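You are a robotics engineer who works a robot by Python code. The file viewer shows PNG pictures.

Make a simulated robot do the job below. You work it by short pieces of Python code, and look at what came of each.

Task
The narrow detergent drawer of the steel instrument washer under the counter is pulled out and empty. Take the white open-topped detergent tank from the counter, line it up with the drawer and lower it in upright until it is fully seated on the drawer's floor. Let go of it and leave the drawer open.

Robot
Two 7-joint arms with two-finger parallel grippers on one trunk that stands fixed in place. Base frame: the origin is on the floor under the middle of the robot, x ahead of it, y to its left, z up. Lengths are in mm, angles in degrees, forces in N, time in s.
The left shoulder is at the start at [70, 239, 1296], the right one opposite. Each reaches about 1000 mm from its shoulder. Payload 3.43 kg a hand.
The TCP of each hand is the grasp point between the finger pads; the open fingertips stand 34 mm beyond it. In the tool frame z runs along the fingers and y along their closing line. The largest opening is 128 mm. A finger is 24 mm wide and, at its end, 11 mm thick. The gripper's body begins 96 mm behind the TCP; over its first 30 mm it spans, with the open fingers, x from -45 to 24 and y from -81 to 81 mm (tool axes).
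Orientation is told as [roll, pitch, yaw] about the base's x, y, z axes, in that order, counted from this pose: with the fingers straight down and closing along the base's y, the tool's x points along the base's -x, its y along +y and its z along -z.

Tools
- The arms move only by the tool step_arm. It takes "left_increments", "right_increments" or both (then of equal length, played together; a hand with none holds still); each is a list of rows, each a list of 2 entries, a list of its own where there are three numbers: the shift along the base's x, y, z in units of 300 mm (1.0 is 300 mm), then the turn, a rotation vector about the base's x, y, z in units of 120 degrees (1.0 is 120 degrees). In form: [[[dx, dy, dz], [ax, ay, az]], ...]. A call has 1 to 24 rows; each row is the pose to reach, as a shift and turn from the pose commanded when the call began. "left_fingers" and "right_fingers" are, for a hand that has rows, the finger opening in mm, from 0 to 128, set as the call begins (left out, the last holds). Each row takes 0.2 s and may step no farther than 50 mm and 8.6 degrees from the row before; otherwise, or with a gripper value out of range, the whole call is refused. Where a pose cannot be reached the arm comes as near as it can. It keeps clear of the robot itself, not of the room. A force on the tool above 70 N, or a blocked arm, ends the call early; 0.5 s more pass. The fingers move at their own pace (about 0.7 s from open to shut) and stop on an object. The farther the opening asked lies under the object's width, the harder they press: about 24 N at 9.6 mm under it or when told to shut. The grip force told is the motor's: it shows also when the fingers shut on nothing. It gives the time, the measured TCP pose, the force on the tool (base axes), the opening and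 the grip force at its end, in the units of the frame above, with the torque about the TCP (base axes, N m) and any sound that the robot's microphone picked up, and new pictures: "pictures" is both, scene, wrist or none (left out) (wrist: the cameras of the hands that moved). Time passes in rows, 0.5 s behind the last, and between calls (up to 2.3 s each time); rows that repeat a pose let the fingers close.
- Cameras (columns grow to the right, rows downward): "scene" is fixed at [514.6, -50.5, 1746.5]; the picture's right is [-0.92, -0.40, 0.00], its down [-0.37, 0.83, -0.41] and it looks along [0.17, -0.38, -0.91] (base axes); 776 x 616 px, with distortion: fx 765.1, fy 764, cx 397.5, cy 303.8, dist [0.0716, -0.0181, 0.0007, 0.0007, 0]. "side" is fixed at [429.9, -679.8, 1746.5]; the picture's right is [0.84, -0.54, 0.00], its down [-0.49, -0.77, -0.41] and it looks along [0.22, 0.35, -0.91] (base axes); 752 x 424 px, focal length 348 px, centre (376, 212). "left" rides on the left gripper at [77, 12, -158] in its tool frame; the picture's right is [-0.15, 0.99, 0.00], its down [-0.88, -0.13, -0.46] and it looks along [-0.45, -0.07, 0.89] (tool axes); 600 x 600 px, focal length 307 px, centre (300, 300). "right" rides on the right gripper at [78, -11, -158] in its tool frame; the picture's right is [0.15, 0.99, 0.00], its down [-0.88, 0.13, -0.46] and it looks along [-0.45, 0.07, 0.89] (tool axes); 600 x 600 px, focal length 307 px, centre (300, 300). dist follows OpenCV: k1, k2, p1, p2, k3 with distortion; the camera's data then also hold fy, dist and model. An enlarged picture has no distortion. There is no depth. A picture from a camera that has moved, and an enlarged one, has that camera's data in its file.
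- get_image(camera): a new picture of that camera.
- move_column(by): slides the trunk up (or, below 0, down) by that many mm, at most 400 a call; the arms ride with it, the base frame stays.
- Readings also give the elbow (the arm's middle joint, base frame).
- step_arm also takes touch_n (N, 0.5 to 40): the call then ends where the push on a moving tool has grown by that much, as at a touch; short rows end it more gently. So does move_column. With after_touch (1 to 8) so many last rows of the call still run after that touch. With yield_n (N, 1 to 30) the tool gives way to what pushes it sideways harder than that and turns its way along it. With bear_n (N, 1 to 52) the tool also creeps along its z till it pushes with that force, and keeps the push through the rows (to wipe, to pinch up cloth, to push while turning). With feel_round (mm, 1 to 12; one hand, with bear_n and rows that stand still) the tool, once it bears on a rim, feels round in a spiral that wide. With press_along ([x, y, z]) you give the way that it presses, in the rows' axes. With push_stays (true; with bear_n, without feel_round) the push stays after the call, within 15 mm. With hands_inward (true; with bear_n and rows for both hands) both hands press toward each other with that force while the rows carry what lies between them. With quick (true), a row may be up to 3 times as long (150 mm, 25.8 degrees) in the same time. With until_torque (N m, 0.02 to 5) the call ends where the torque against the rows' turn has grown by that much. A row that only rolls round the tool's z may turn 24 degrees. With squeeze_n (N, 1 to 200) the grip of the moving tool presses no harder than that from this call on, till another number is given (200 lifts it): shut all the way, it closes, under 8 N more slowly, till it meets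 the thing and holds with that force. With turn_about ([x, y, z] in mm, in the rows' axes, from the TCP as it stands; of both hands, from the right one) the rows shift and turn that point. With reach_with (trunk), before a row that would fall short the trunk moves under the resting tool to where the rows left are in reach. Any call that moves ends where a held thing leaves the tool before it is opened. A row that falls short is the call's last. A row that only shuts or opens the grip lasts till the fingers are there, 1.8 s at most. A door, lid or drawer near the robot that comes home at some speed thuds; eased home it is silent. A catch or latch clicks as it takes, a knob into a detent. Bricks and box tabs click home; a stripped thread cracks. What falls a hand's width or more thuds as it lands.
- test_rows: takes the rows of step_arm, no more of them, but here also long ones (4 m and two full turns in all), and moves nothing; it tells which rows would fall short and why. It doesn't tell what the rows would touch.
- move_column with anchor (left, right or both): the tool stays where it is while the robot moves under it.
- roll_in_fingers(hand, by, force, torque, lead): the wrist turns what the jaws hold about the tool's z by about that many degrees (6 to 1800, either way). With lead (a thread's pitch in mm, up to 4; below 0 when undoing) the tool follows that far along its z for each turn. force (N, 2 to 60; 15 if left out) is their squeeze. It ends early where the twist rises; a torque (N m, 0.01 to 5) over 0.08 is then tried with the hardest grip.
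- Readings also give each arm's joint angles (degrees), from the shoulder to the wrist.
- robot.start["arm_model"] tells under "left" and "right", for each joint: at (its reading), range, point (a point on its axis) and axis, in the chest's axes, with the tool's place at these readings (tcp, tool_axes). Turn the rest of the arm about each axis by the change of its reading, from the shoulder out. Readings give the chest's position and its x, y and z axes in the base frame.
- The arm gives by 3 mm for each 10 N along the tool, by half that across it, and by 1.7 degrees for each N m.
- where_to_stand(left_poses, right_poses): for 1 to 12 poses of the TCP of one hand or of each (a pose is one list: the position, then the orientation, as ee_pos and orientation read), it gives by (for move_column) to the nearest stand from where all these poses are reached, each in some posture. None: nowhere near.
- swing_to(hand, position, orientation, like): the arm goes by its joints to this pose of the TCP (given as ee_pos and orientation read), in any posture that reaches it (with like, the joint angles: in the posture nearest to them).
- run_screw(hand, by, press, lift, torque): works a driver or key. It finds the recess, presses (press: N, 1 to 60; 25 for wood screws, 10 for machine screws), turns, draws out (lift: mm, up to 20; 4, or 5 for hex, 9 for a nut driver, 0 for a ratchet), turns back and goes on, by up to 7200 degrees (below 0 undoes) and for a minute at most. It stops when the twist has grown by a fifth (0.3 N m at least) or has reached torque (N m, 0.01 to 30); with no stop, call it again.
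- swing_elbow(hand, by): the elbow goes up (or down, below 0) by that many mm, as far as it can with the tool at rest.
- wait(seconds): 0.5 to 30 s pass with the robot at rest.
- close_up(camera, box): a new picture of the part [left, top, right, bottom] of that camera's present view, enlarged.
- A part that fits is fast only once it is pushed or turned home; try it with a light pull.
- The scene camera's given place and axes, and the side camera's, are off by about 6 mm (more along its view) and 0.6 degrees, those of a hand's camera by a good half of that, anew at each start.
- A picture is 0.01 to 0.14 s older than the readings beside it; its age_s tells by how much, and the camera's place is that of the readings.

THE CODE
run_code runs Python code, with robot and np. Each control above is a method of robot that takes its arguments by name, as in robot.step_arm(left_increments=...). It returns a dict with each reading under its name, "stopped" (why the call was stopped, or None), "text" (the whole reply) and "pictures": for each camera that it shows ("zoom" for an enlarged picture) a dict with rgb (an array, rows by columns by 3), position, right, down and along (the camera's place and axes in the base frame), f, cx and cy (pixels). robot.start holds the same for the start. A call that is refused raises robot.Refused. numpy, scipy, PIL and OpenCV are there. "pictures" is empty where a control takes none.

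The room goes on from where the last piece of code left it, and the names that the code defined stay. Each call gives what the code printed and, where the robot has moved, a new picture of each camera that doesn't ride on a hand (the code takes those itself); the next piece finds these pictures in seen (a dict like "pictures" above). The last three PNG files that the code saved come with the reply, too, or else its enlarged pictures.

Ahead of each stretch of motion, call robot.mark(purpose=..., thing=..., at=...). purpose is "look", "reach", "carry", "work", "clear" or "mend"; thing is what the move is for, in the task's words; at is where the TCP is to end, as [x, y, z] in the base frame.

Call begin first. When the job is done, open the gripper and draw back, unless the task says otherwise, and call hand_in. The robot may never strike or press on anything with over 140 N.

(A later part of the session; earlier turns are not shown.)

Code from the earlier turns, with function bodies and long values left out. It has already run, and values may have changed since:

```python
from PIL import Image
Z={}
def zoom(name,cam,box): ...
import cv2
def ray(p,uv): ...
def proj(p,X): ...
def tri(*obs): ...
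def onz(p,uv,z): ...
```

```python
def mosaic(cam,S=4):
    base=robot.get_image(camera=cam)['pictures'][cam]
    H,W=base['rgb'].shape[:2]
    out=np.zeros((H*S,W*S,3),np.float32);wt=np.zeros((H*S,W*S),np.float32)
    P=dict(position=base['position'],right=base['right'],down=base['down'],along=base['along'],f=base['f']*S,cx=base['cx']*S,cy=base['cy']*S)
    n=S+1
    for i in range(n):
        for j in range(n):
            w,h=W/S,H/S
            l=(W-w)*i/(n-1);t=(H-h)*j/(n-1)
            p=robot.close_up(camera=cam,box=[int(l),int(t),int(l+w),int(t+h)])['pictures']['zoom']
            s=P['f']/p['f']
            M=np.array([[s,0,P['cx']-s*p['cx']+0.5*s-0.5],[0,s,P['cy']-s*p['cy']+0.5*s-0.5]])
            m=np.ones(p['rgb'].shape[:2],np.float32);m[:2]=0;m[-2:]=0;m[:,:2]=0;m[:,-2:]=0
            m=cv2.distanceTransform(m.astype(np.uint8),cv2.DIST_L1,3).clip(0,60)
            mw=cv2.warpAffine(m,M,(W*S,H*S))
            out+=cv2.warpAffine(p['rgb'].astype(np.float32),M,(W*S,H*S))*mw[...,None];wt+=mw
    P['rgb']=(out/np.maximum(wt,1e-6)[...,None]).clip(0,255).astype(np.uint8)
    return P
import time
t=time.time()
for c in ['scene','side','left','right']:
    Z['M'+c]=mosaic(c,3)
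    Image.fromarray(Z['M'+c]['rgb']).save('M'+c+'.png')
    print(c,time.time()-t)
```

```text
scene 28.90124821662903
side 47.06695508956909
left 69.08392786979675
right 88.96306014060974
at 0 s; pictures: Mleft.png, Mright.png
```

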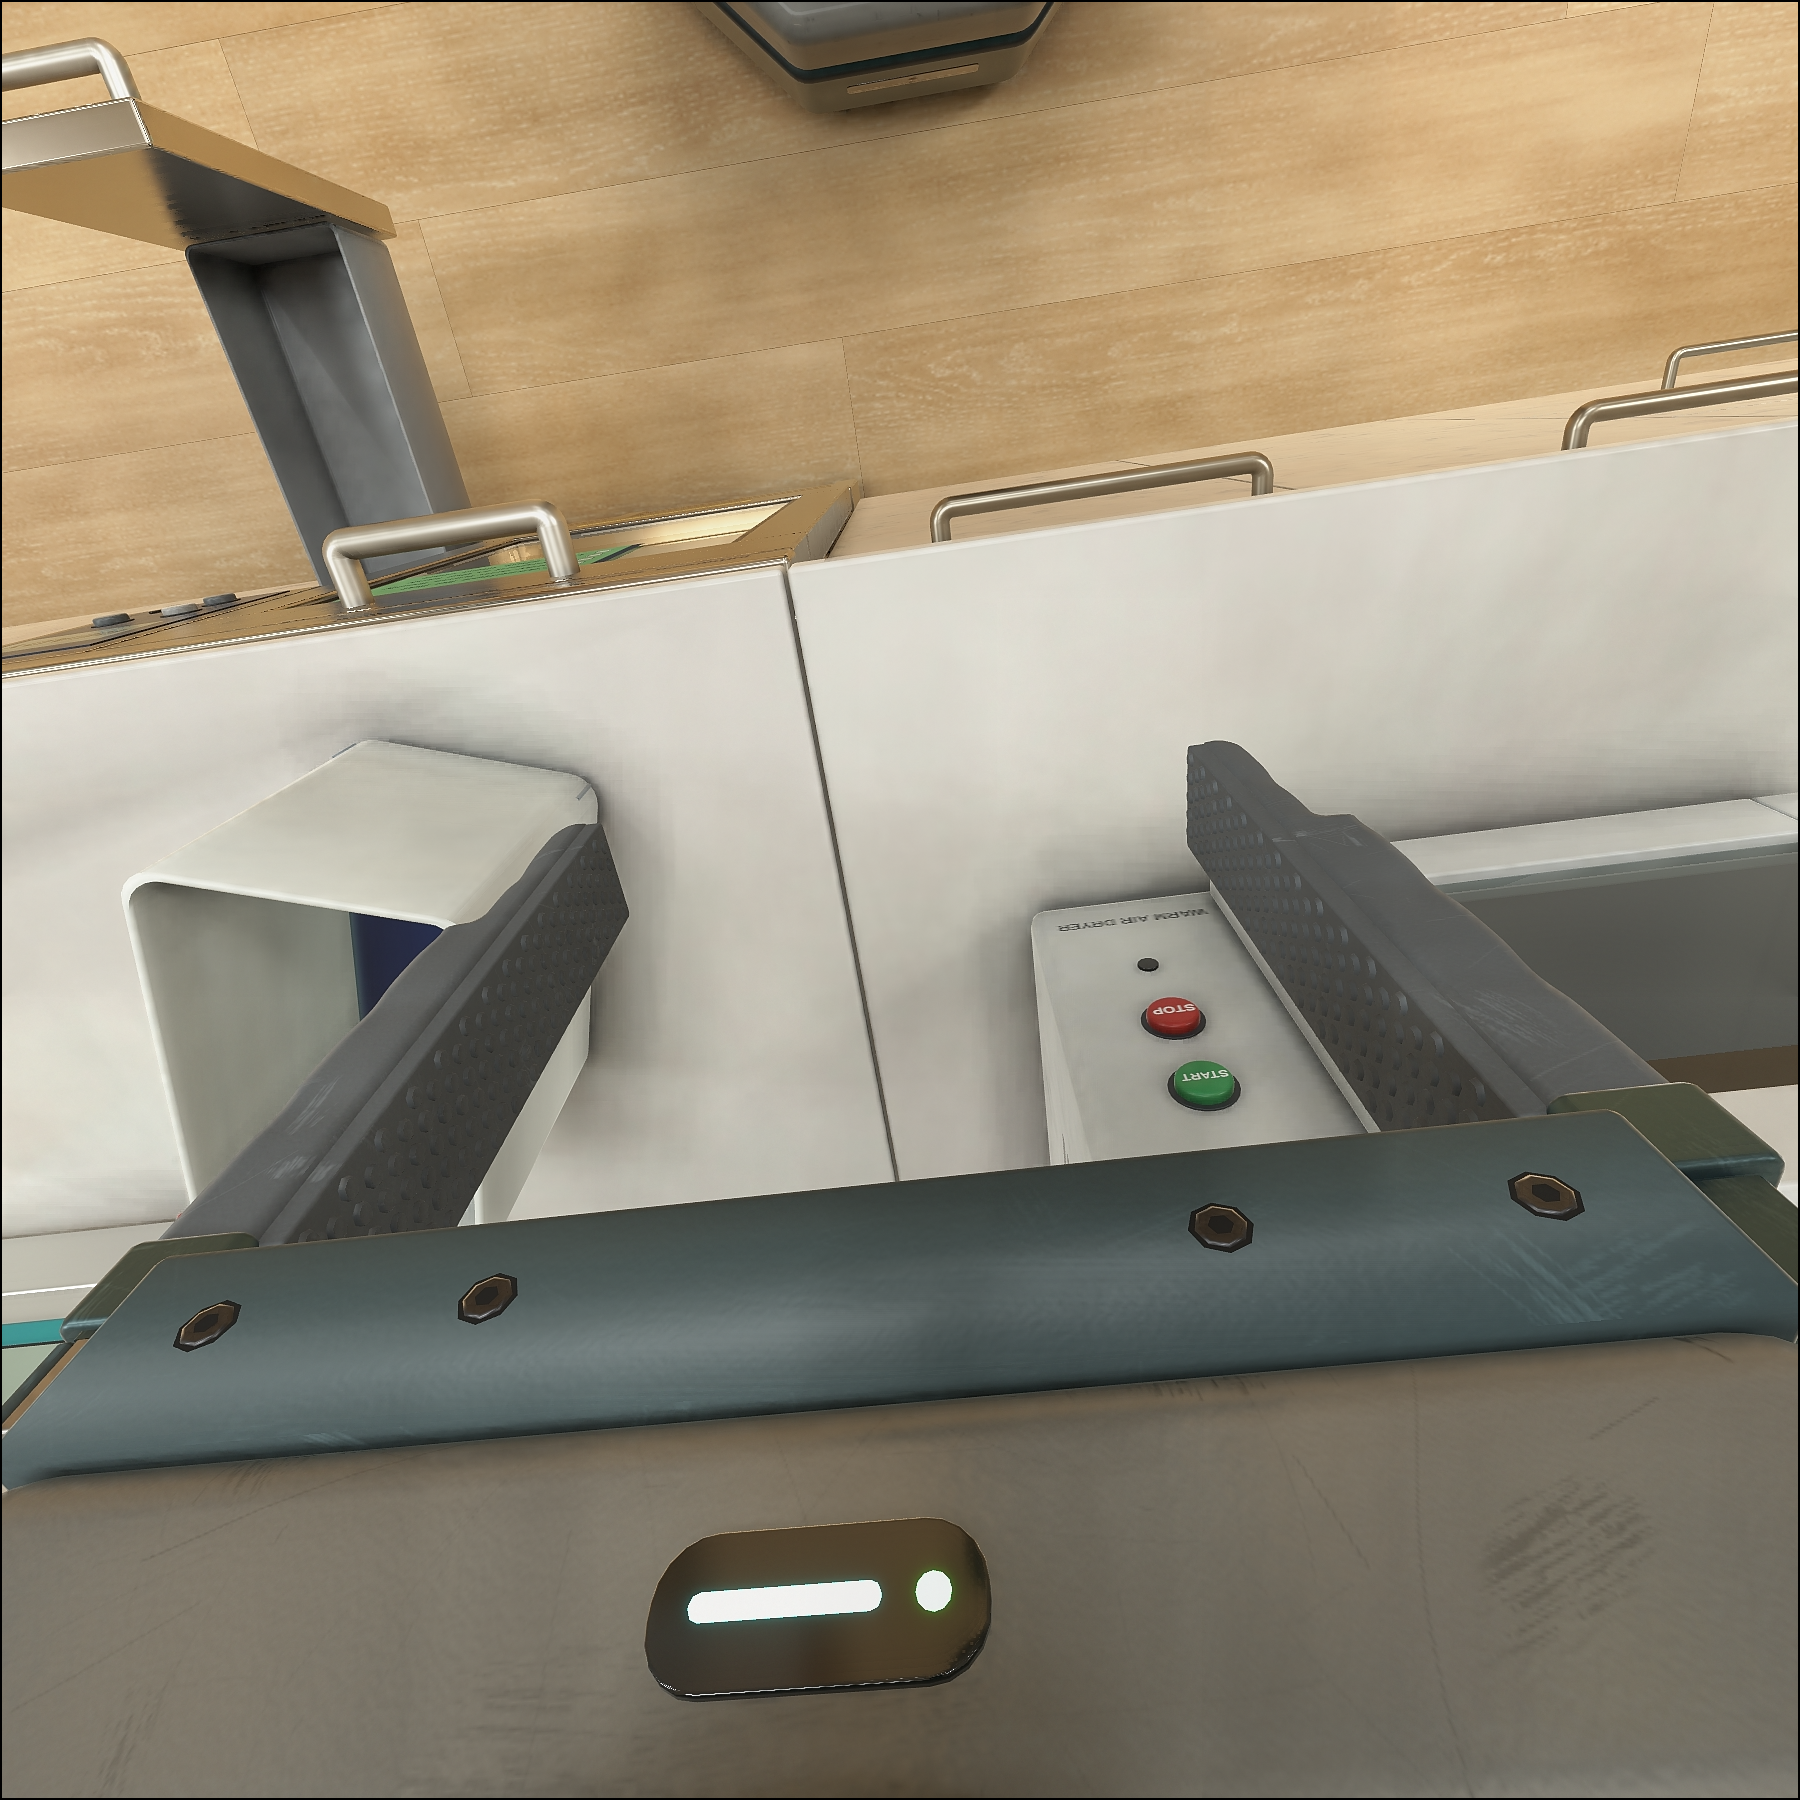

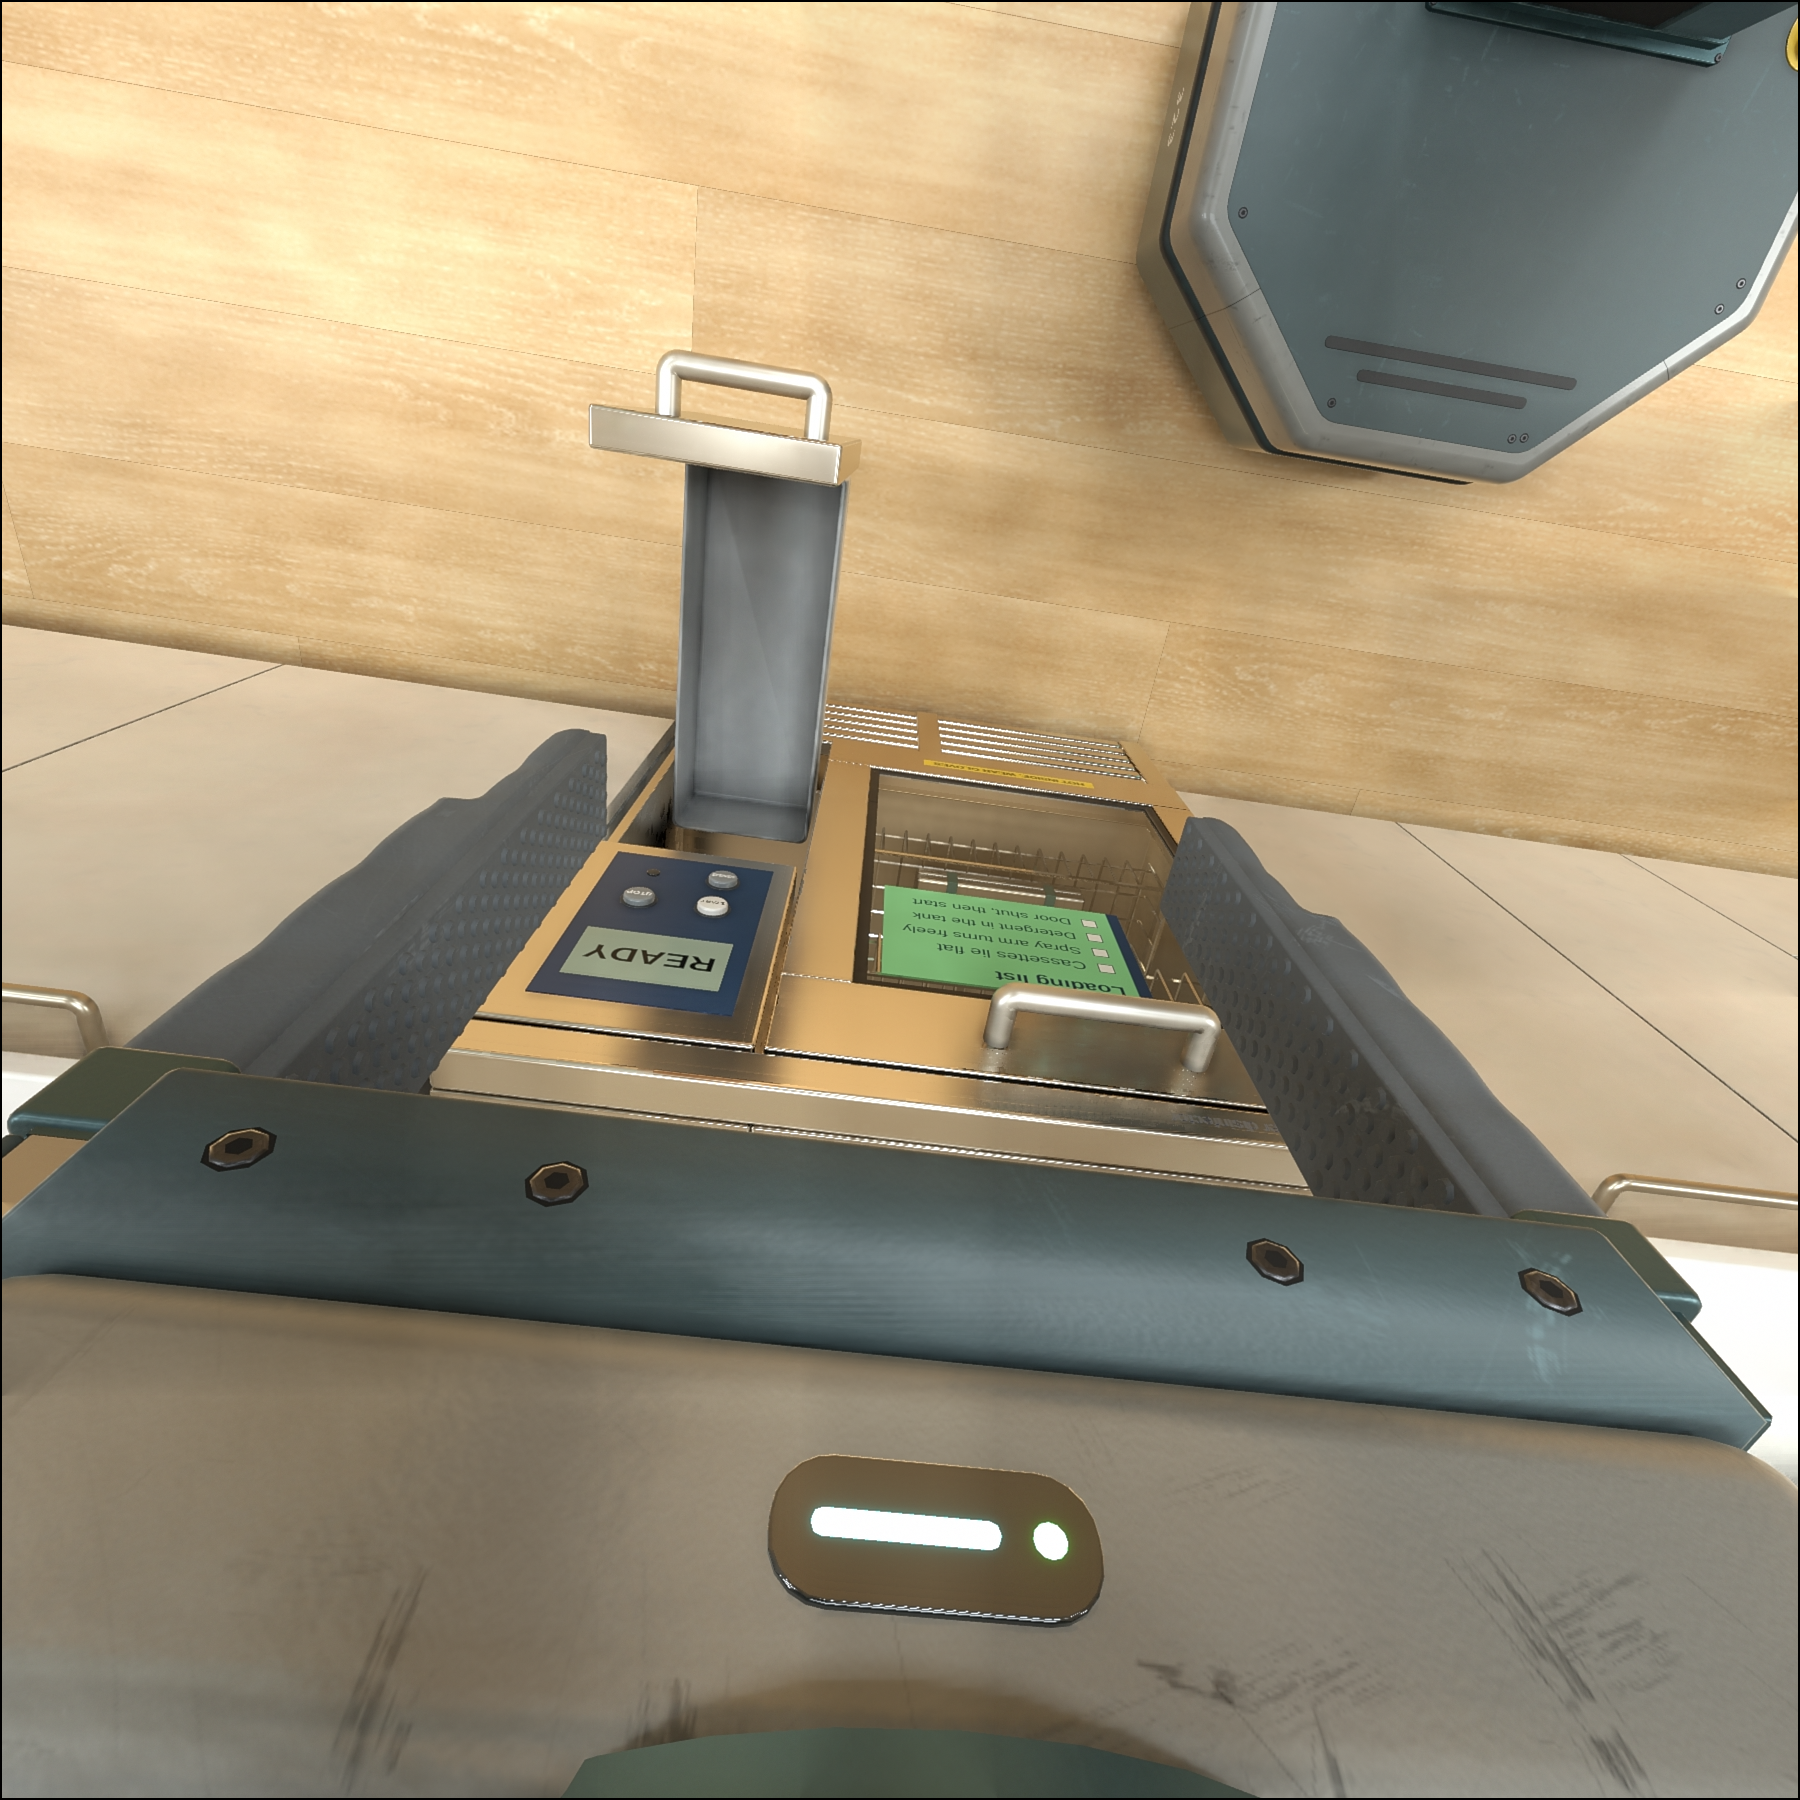

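View /workdir/runs/start0/Mscene.png

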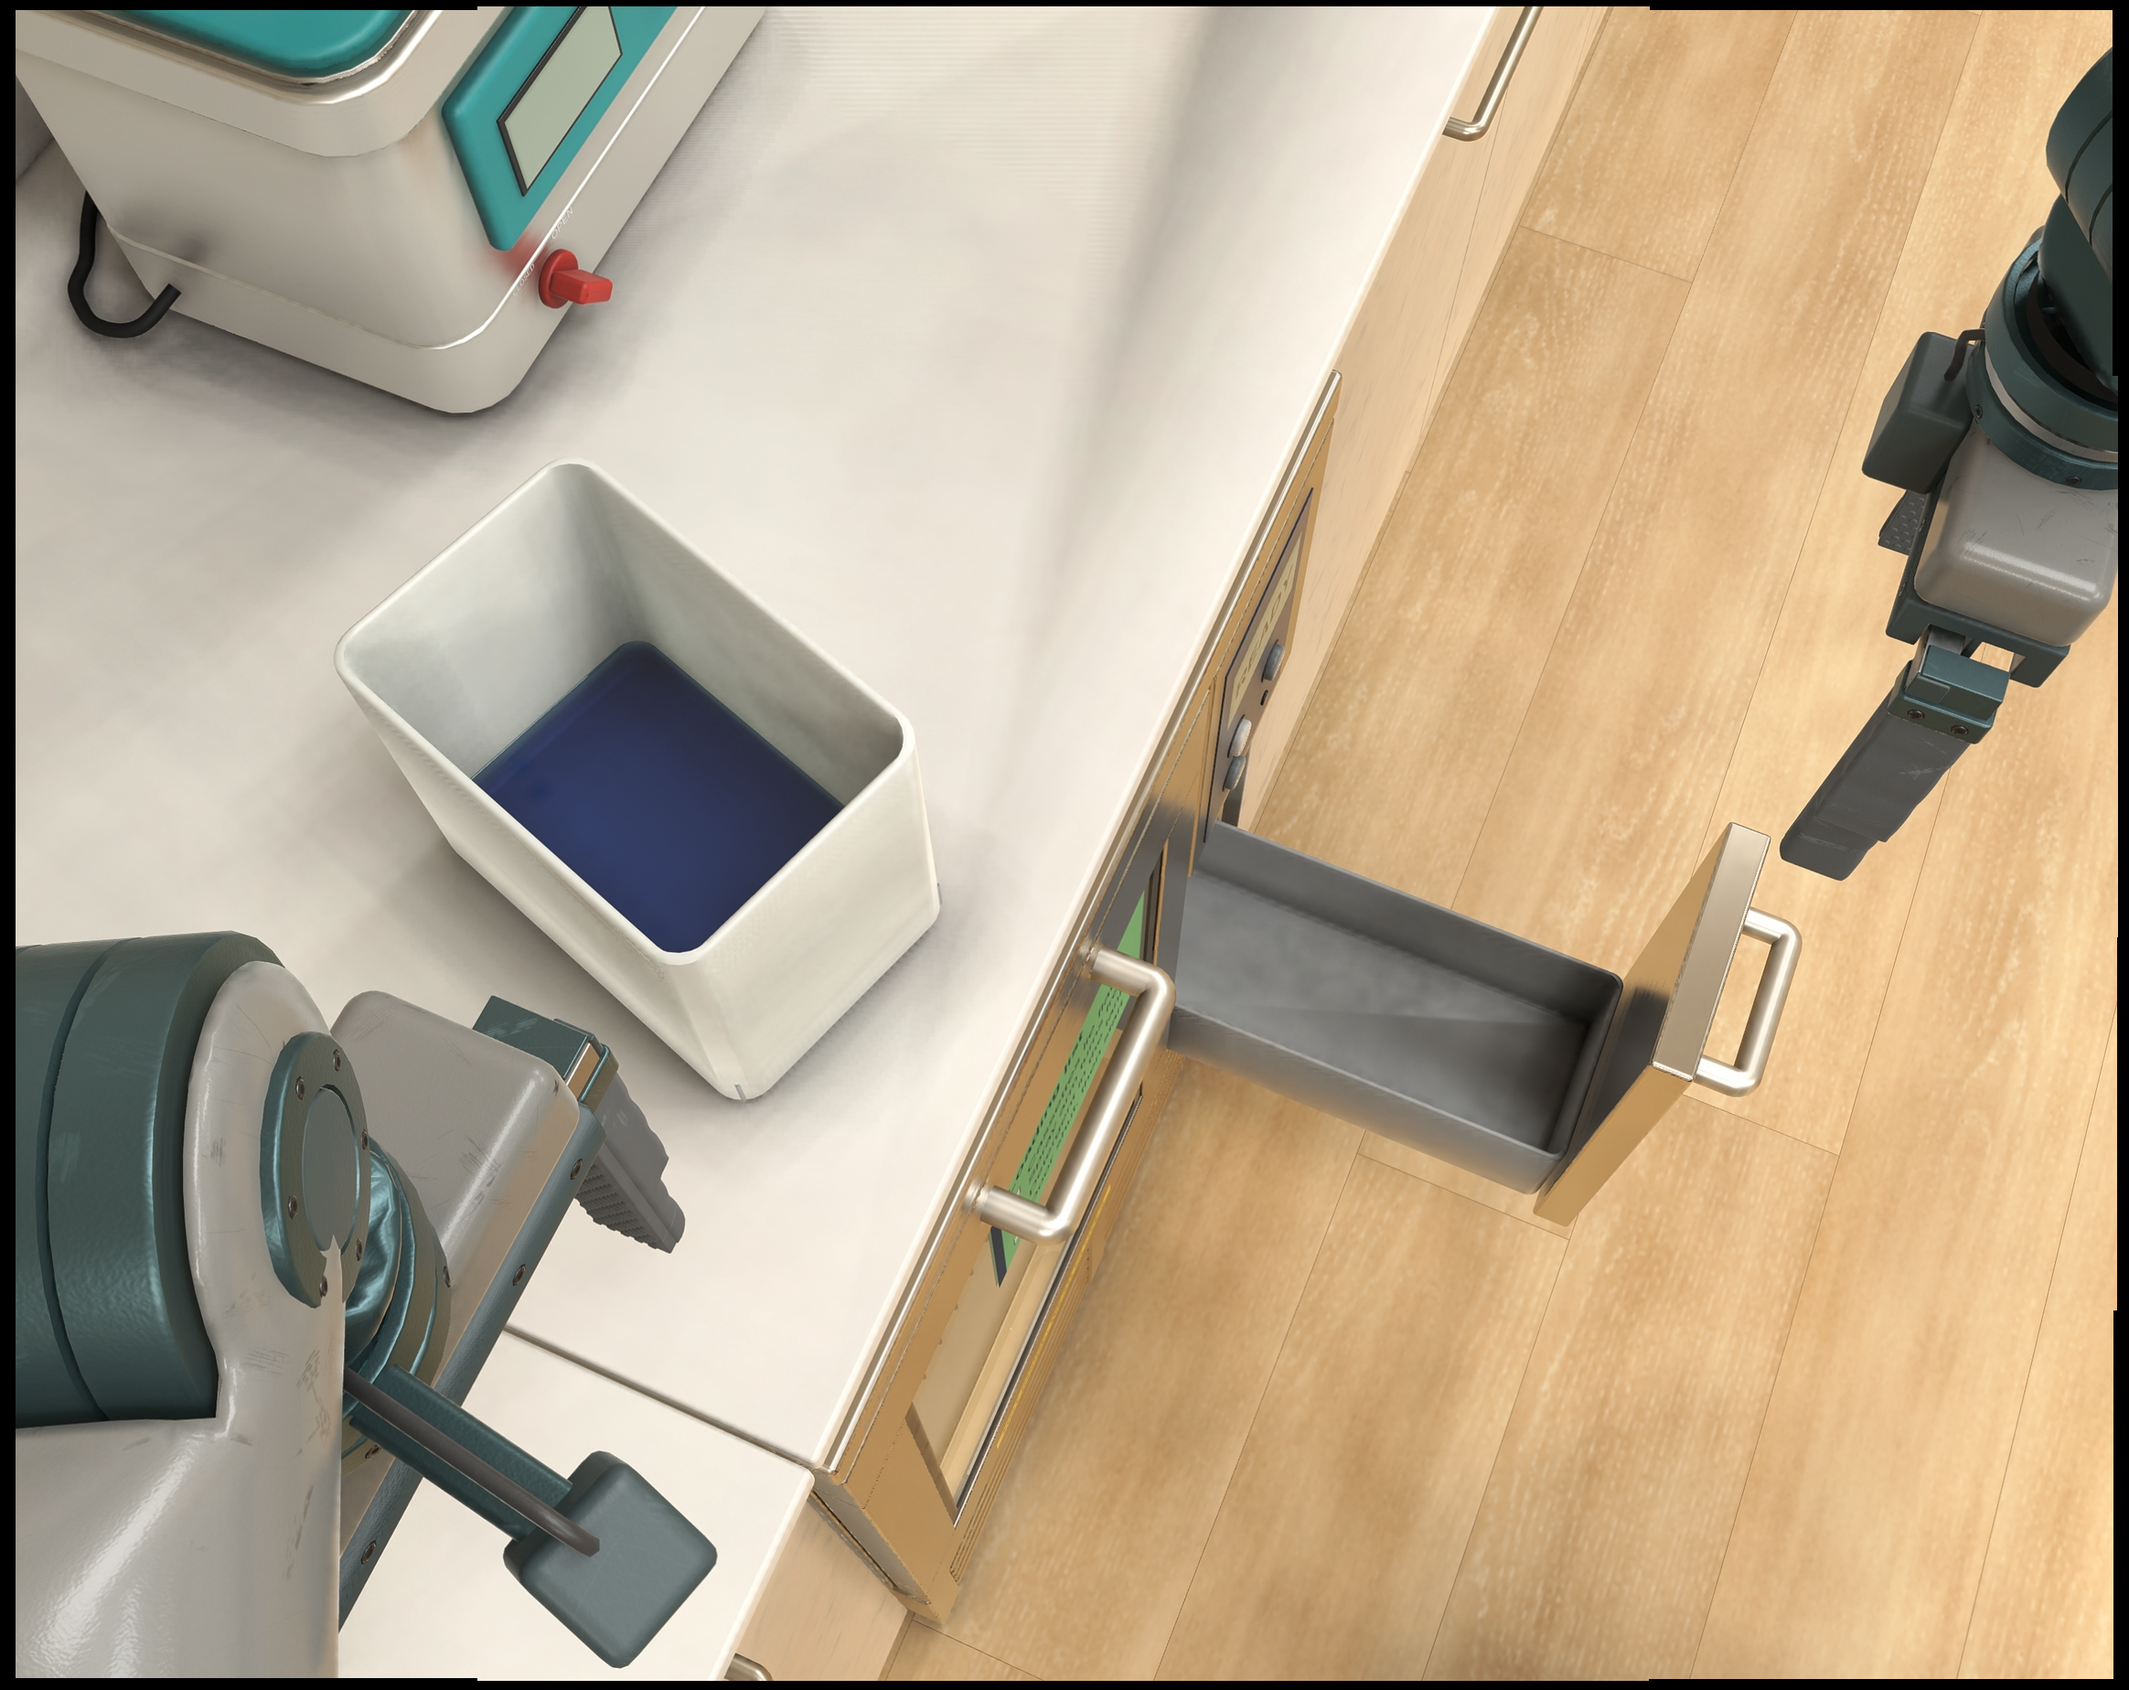

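View /workdir/runs/start0/Mside.png

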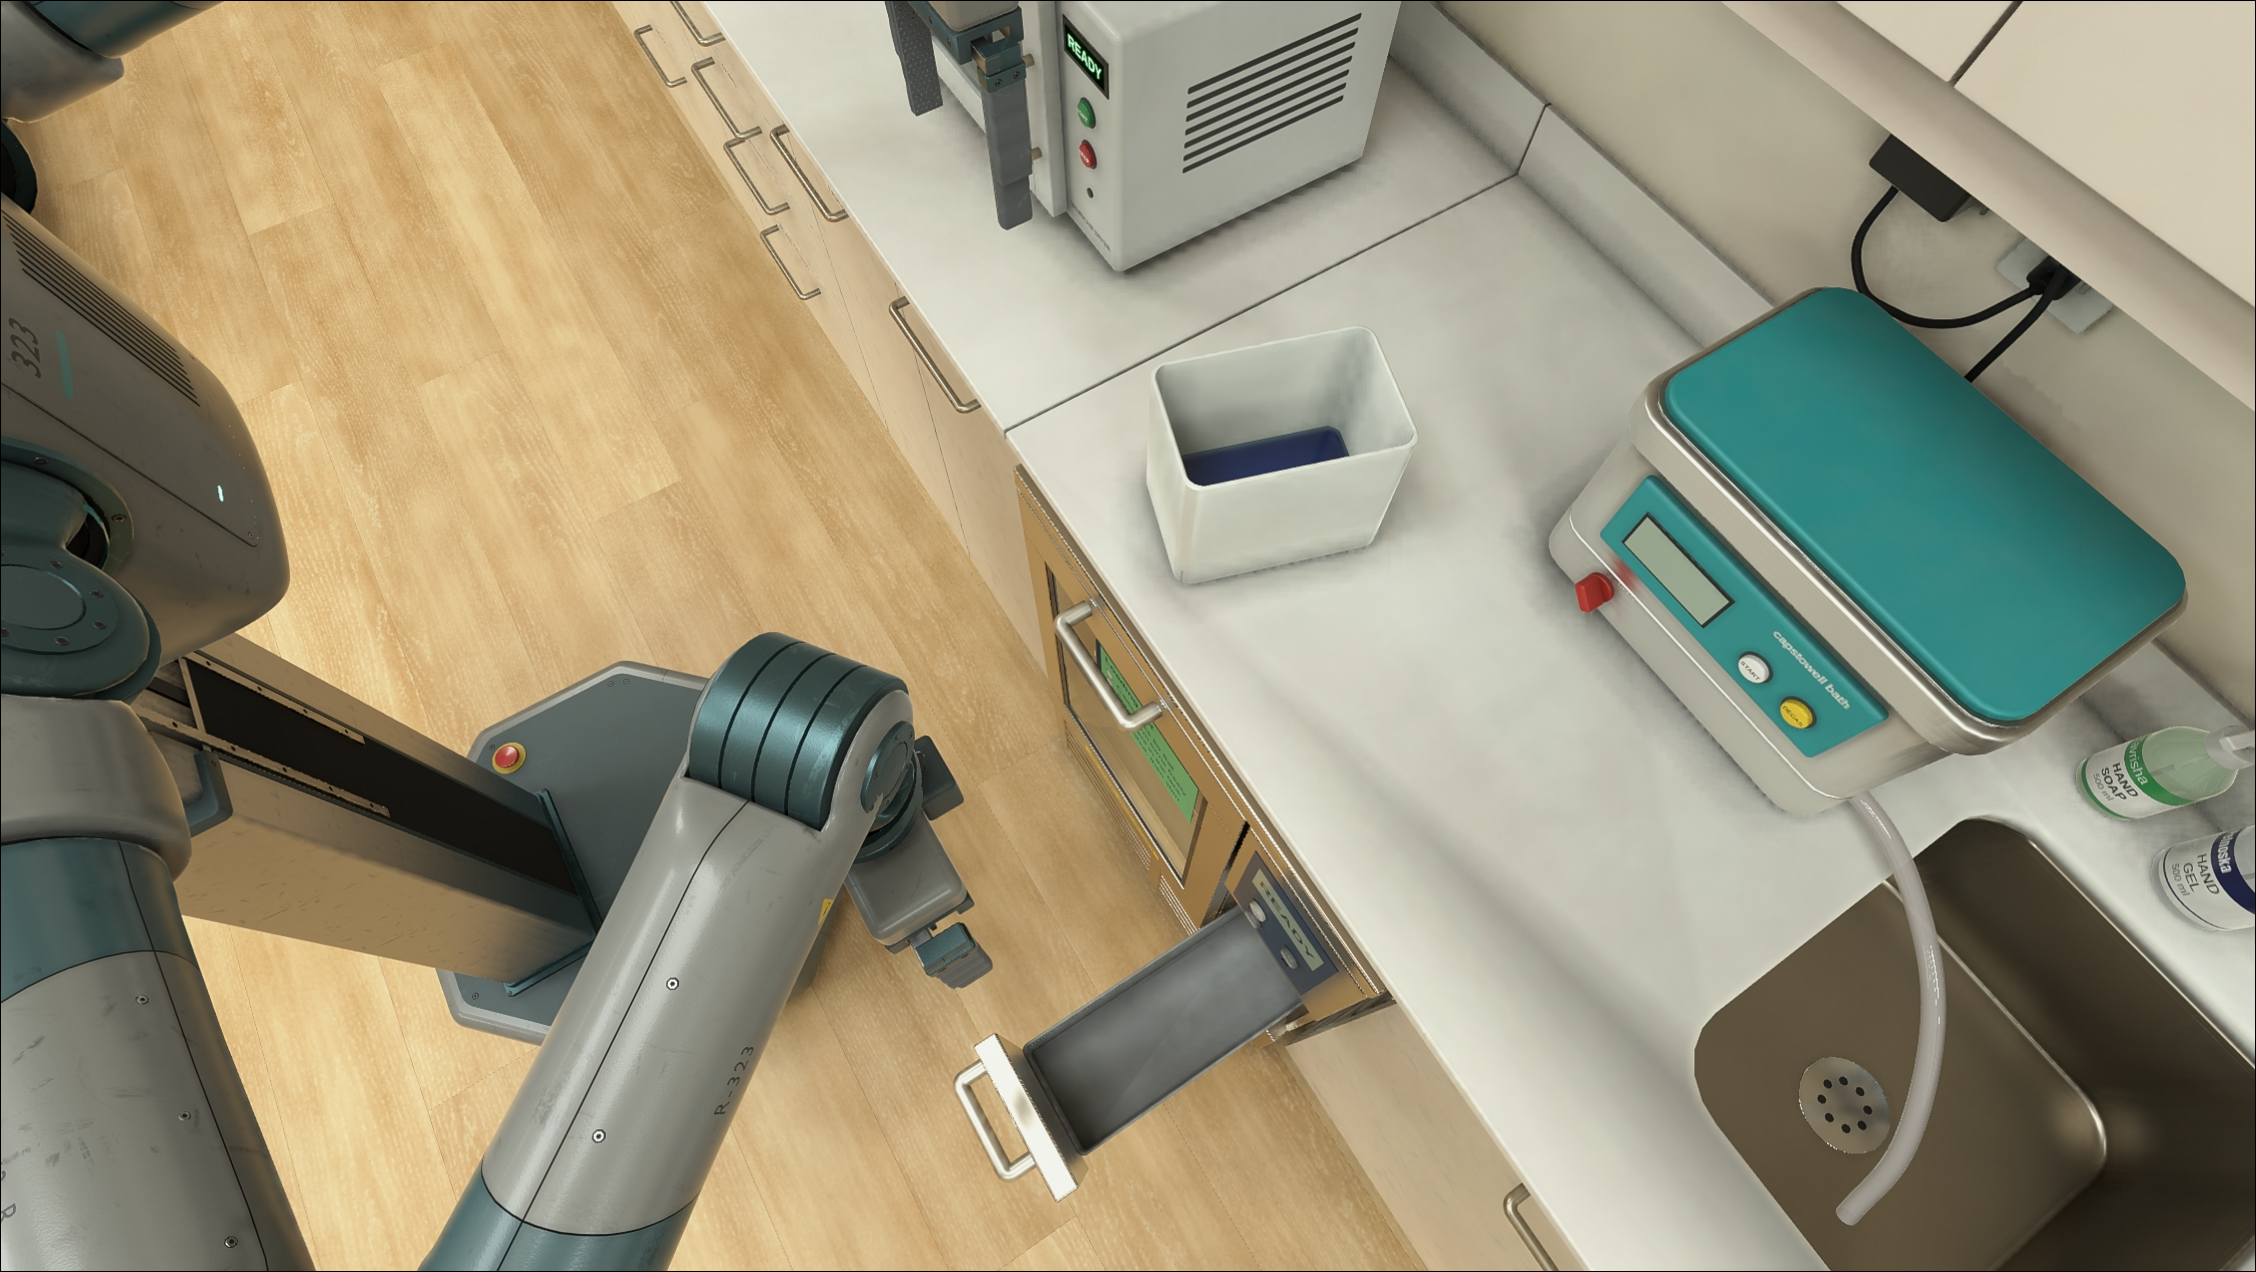

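```python
def ortho(p,z,xr,yr,res):
    # image: row -> -x (top = far), col -> -y
    xs=np.arange(xr[1],xr[0],-res);ys=np.arange(yr[1],yr[0],-res)
    X,Y=np.meshgrid(xs,ys,indexing='ij')
    uv=proj(p,np.stack([X.ravel(),Y.ravel(),np.full(X.size,z)],-1))-0.5
    uv=uv.reshape(X.shape+(2,)).astype(np.float32)
    return cv2.remap(p['rgb'],uv[...,0],uv[...,1],cv2.INTER_LINEAR),xs,ys
O={c:ortho(Z['M'+c],0,(-300,750),(-1500,800),1.5) for c in ['scene','side','left','right']}
im=np.vstack([np.hstack([O['scene'][0],O['side'][0]]),np.hstack([O['left'][0],O['right'][0]])])
Image.fromarray(im).resize((im.shape[1]*2//3,im.shape[0]*2//3)).save('o.png')
```

```text
at 0 s; pictures: none, as the robot has not moved
```

View /workdir/runs/start0/o.png

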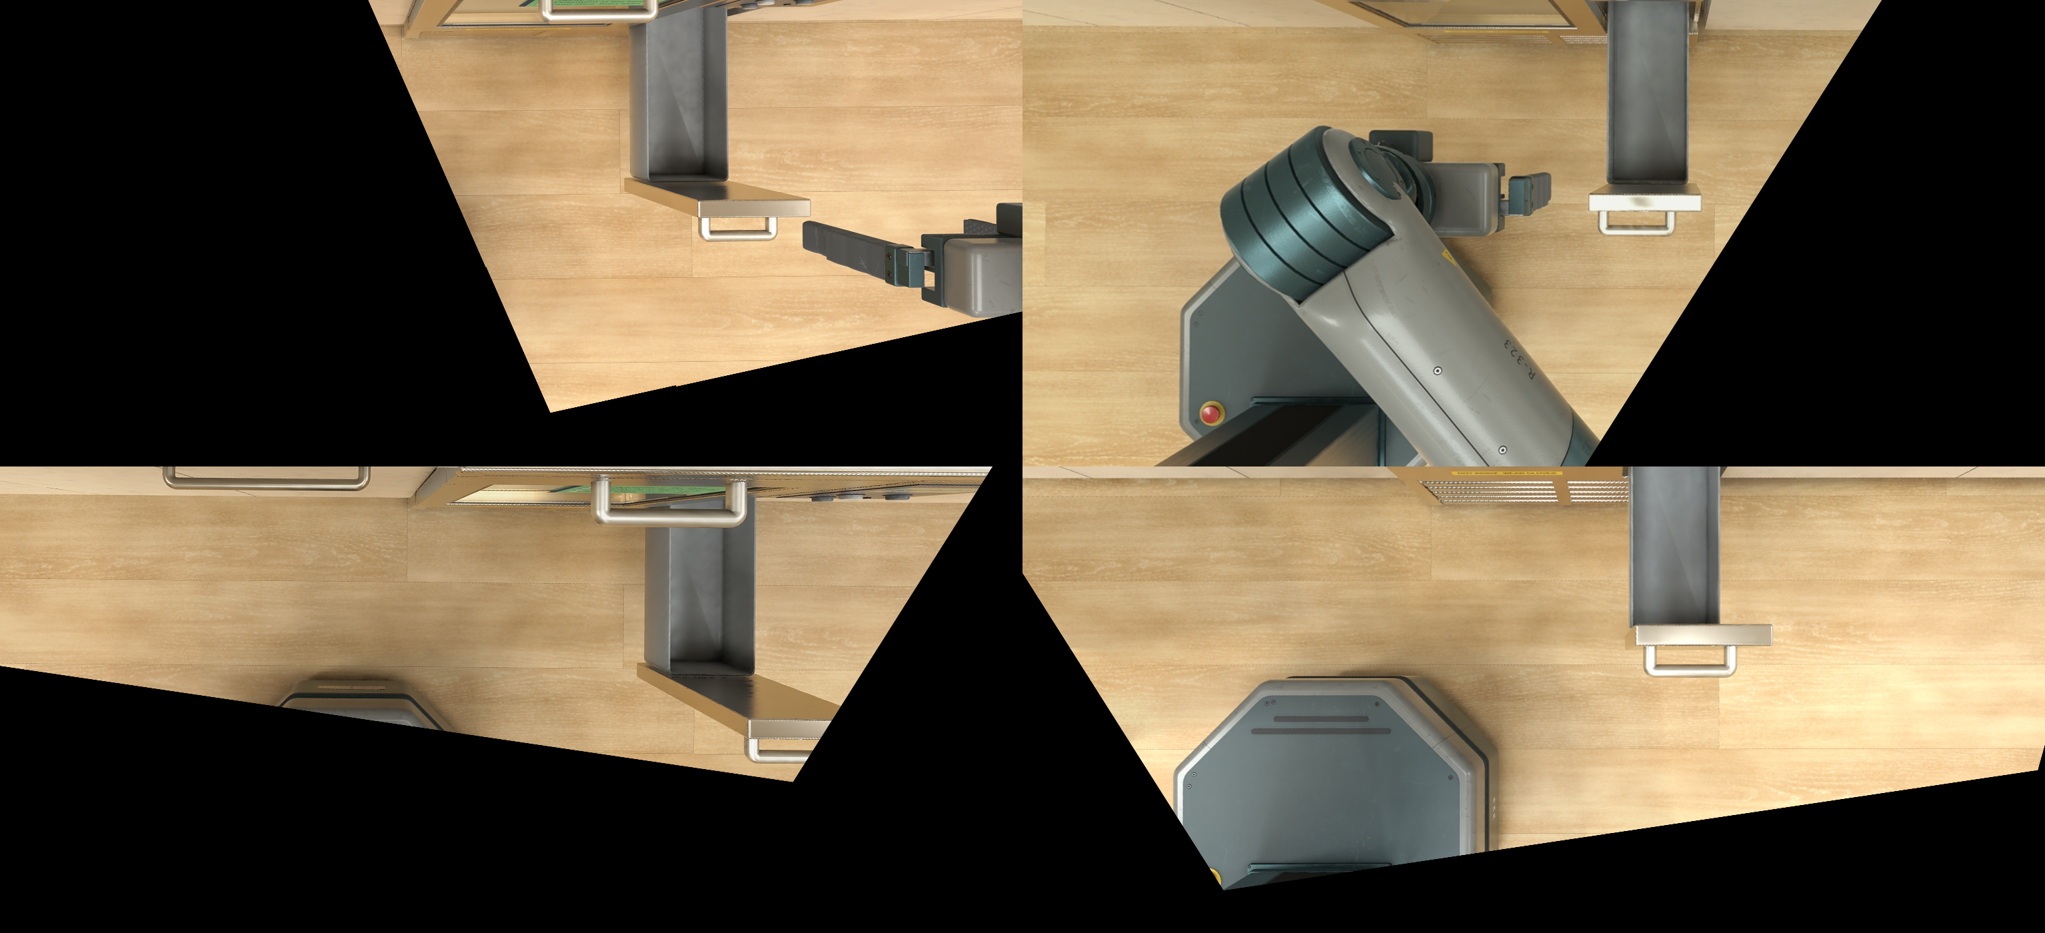

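```python
from scipy.optimize import least_squares
from scipy.spatial.transform import Rotation as Rot
import itertools
def bp(im):
    g=np.log(im.astype(np.float32)[...,2]+10)
    return cv2.GaussianBlur(g,(0,0),1.0)-cv2.GaussianBlur(g,(0,0),5)
def floormask(im):
    h=cv2.cvtColor(im,cv2.COLOR_RGB2HSV)
    return ((h[...,0]>10)&(h[...,0]<30)&(h[...,1]>45)&(h[...,2]>120))
def fmatch(Oa,Ob,pa,pb,w=28,s=22,thr=0.6):
    A,B=bp(Oa[0]),bp(Ob[0]);ma,mb=floormask(Oa[0]),floormask(Ob[0]);xs,ys=Oa[1],Oa[2];res=abs(xs[1]-xs[0])
    out=[]
    for i in range(w+s,A.shape[0]-w-s,40):
        if xs[i]>620: continue
        for j in range(w+s,A.shape[1]-w-s,40):
            if ma[i-w:i+w+1,j-w:j+w+1].mean()<0.999 or mb[i-w-8:i+w+9,j-w-8:j+w+9].mean()<0.999: continue
            r=cv2.matchTemplate(B[i-w-s:i+w+s+1,j-w-s:j+w+s+1],A[i-w:i+w+1,j-w:j+w+1],cv2.TM_CCOEFF_NORMED)
            k=np.unravel_index(r.argmax(),r.shape)
            if r[k]<thr or min(k)==0 or max(k)==2*s: continue
            di=k[0]-s+0.5*(r[k[0]-1,k[1]]-r[k[0]+1,k[1]])/(r[k[0]-1,k[1]]-2*r[k]+r[k[0]+1,k[1]])
            dj=k[1]-s+0.5*(r[k[0],k[1]-1]-r[k[0],k[1]+1])/(r[k[0],k[1]-1]-2*r[k]+r[k[0],k[1]+1])
            Xa=np.array([xs[i],ys[j],0]);Xb=Xa-res*np.array([di,dj,0])
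            out.append((proj(pa,Xa)[0],proj(pb,Xb)[0],Xa,Xb))
    return out
cams=['scene','side','left','right']
FM={}
for a,b in itertools.combinations(cams,2):
    FM[a,b]=fmatch(O[a],O[b],Z['M'+a],Z['M'+b])
    d=np.array([m[3]-m[2] for m in FM[a,b]])
    print(a,b,len(d),np.median(d,0),d.std(0))
```

```text
scene side 32 [-20.72  -2.96   0.  ] [2.59 3.67 0.  ]
scene left 59 [-17.25  -8.65   0.  ] [5.92 2.08 0.  ]
scene right 114 [-11.52 -12.41   0.  ] [3.5 1.5 0. ]
side left 73 [ 8.33 -6.37  0.  ] [1.44 0.21 0.  ]
side right 98 [  8.73 -11.44   0.  ] [3.12 1.72 0.  ]
left right 147 [ 3.7  -4.49  0.  ] [5.41 1.51 0.  ]
at 0 s; pictures: none, as the robot has not moved
```

```python
R0=np.diag([-1.,1,-1])
def toolR(o): return Rot.from_euler('xyz',o,degrees=True).as_matrix()@R0
def tipcorners(pos,o,wd=128):
    R=toolR(o)
    return np.array([np.array(pos)+R@np.array([x,s*(wd/2+t),34]) for s in(-1,1) for t in (0,11) for x in (-12,12)])
S=robot.start
TL=tipcorners(S['left_ee_pos'],S['left_orientation']);TR=tipcorners(S['right_ee_pos'],S['right_orientation'])
def crop(p,c,half,k,pts=None):
    c=np.round(c).astype(int)
    M=np.array([[k,0,-(c[0]-half)*k+0.5*k-0.5],[0,k,-(c[1]-half)*k+0.5*k-0.5]],float)
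    im=cv2.warpAffine(p['rgb'],M,(2*half*k,2*half*k),flags=cv2.INTER_CUBIC)
    if pts is not None:
        for uv in proj(p,pts):
            q=(uv-(c-half))*k
            cv2.circle(im,(int(q[0]),int(q[1])),2,(255,0,0),-1)
    cv2.putText(im,str(c-half),(3,14),0,0.5,(0,0,255),1)
    return im
ims=[]
for c,T in [('scene',TL[:4]),('scene',TR[4:]),('scene',TR[:4]),('side',TL[:4]),('side',TL[4:]),('side',TR[:4]),('left',TL[:4]),('left',TL[4:]),('right',TR[:4]),('right',TR[4:])]:
    p=Z['M'+c]
    ims.append(crop(p,proj(p,T).mean(0),*( (100,2) if c in('left','right') else (50,4)),T))
ims+= [ims[0]*0]*2
Image.fromarray(np.vstack([np.hstack(ims[i:i+3]) for i in (0,3,6,9)])).save('tips.png')
```

```text
at 0 s; pictures: tips.png
```

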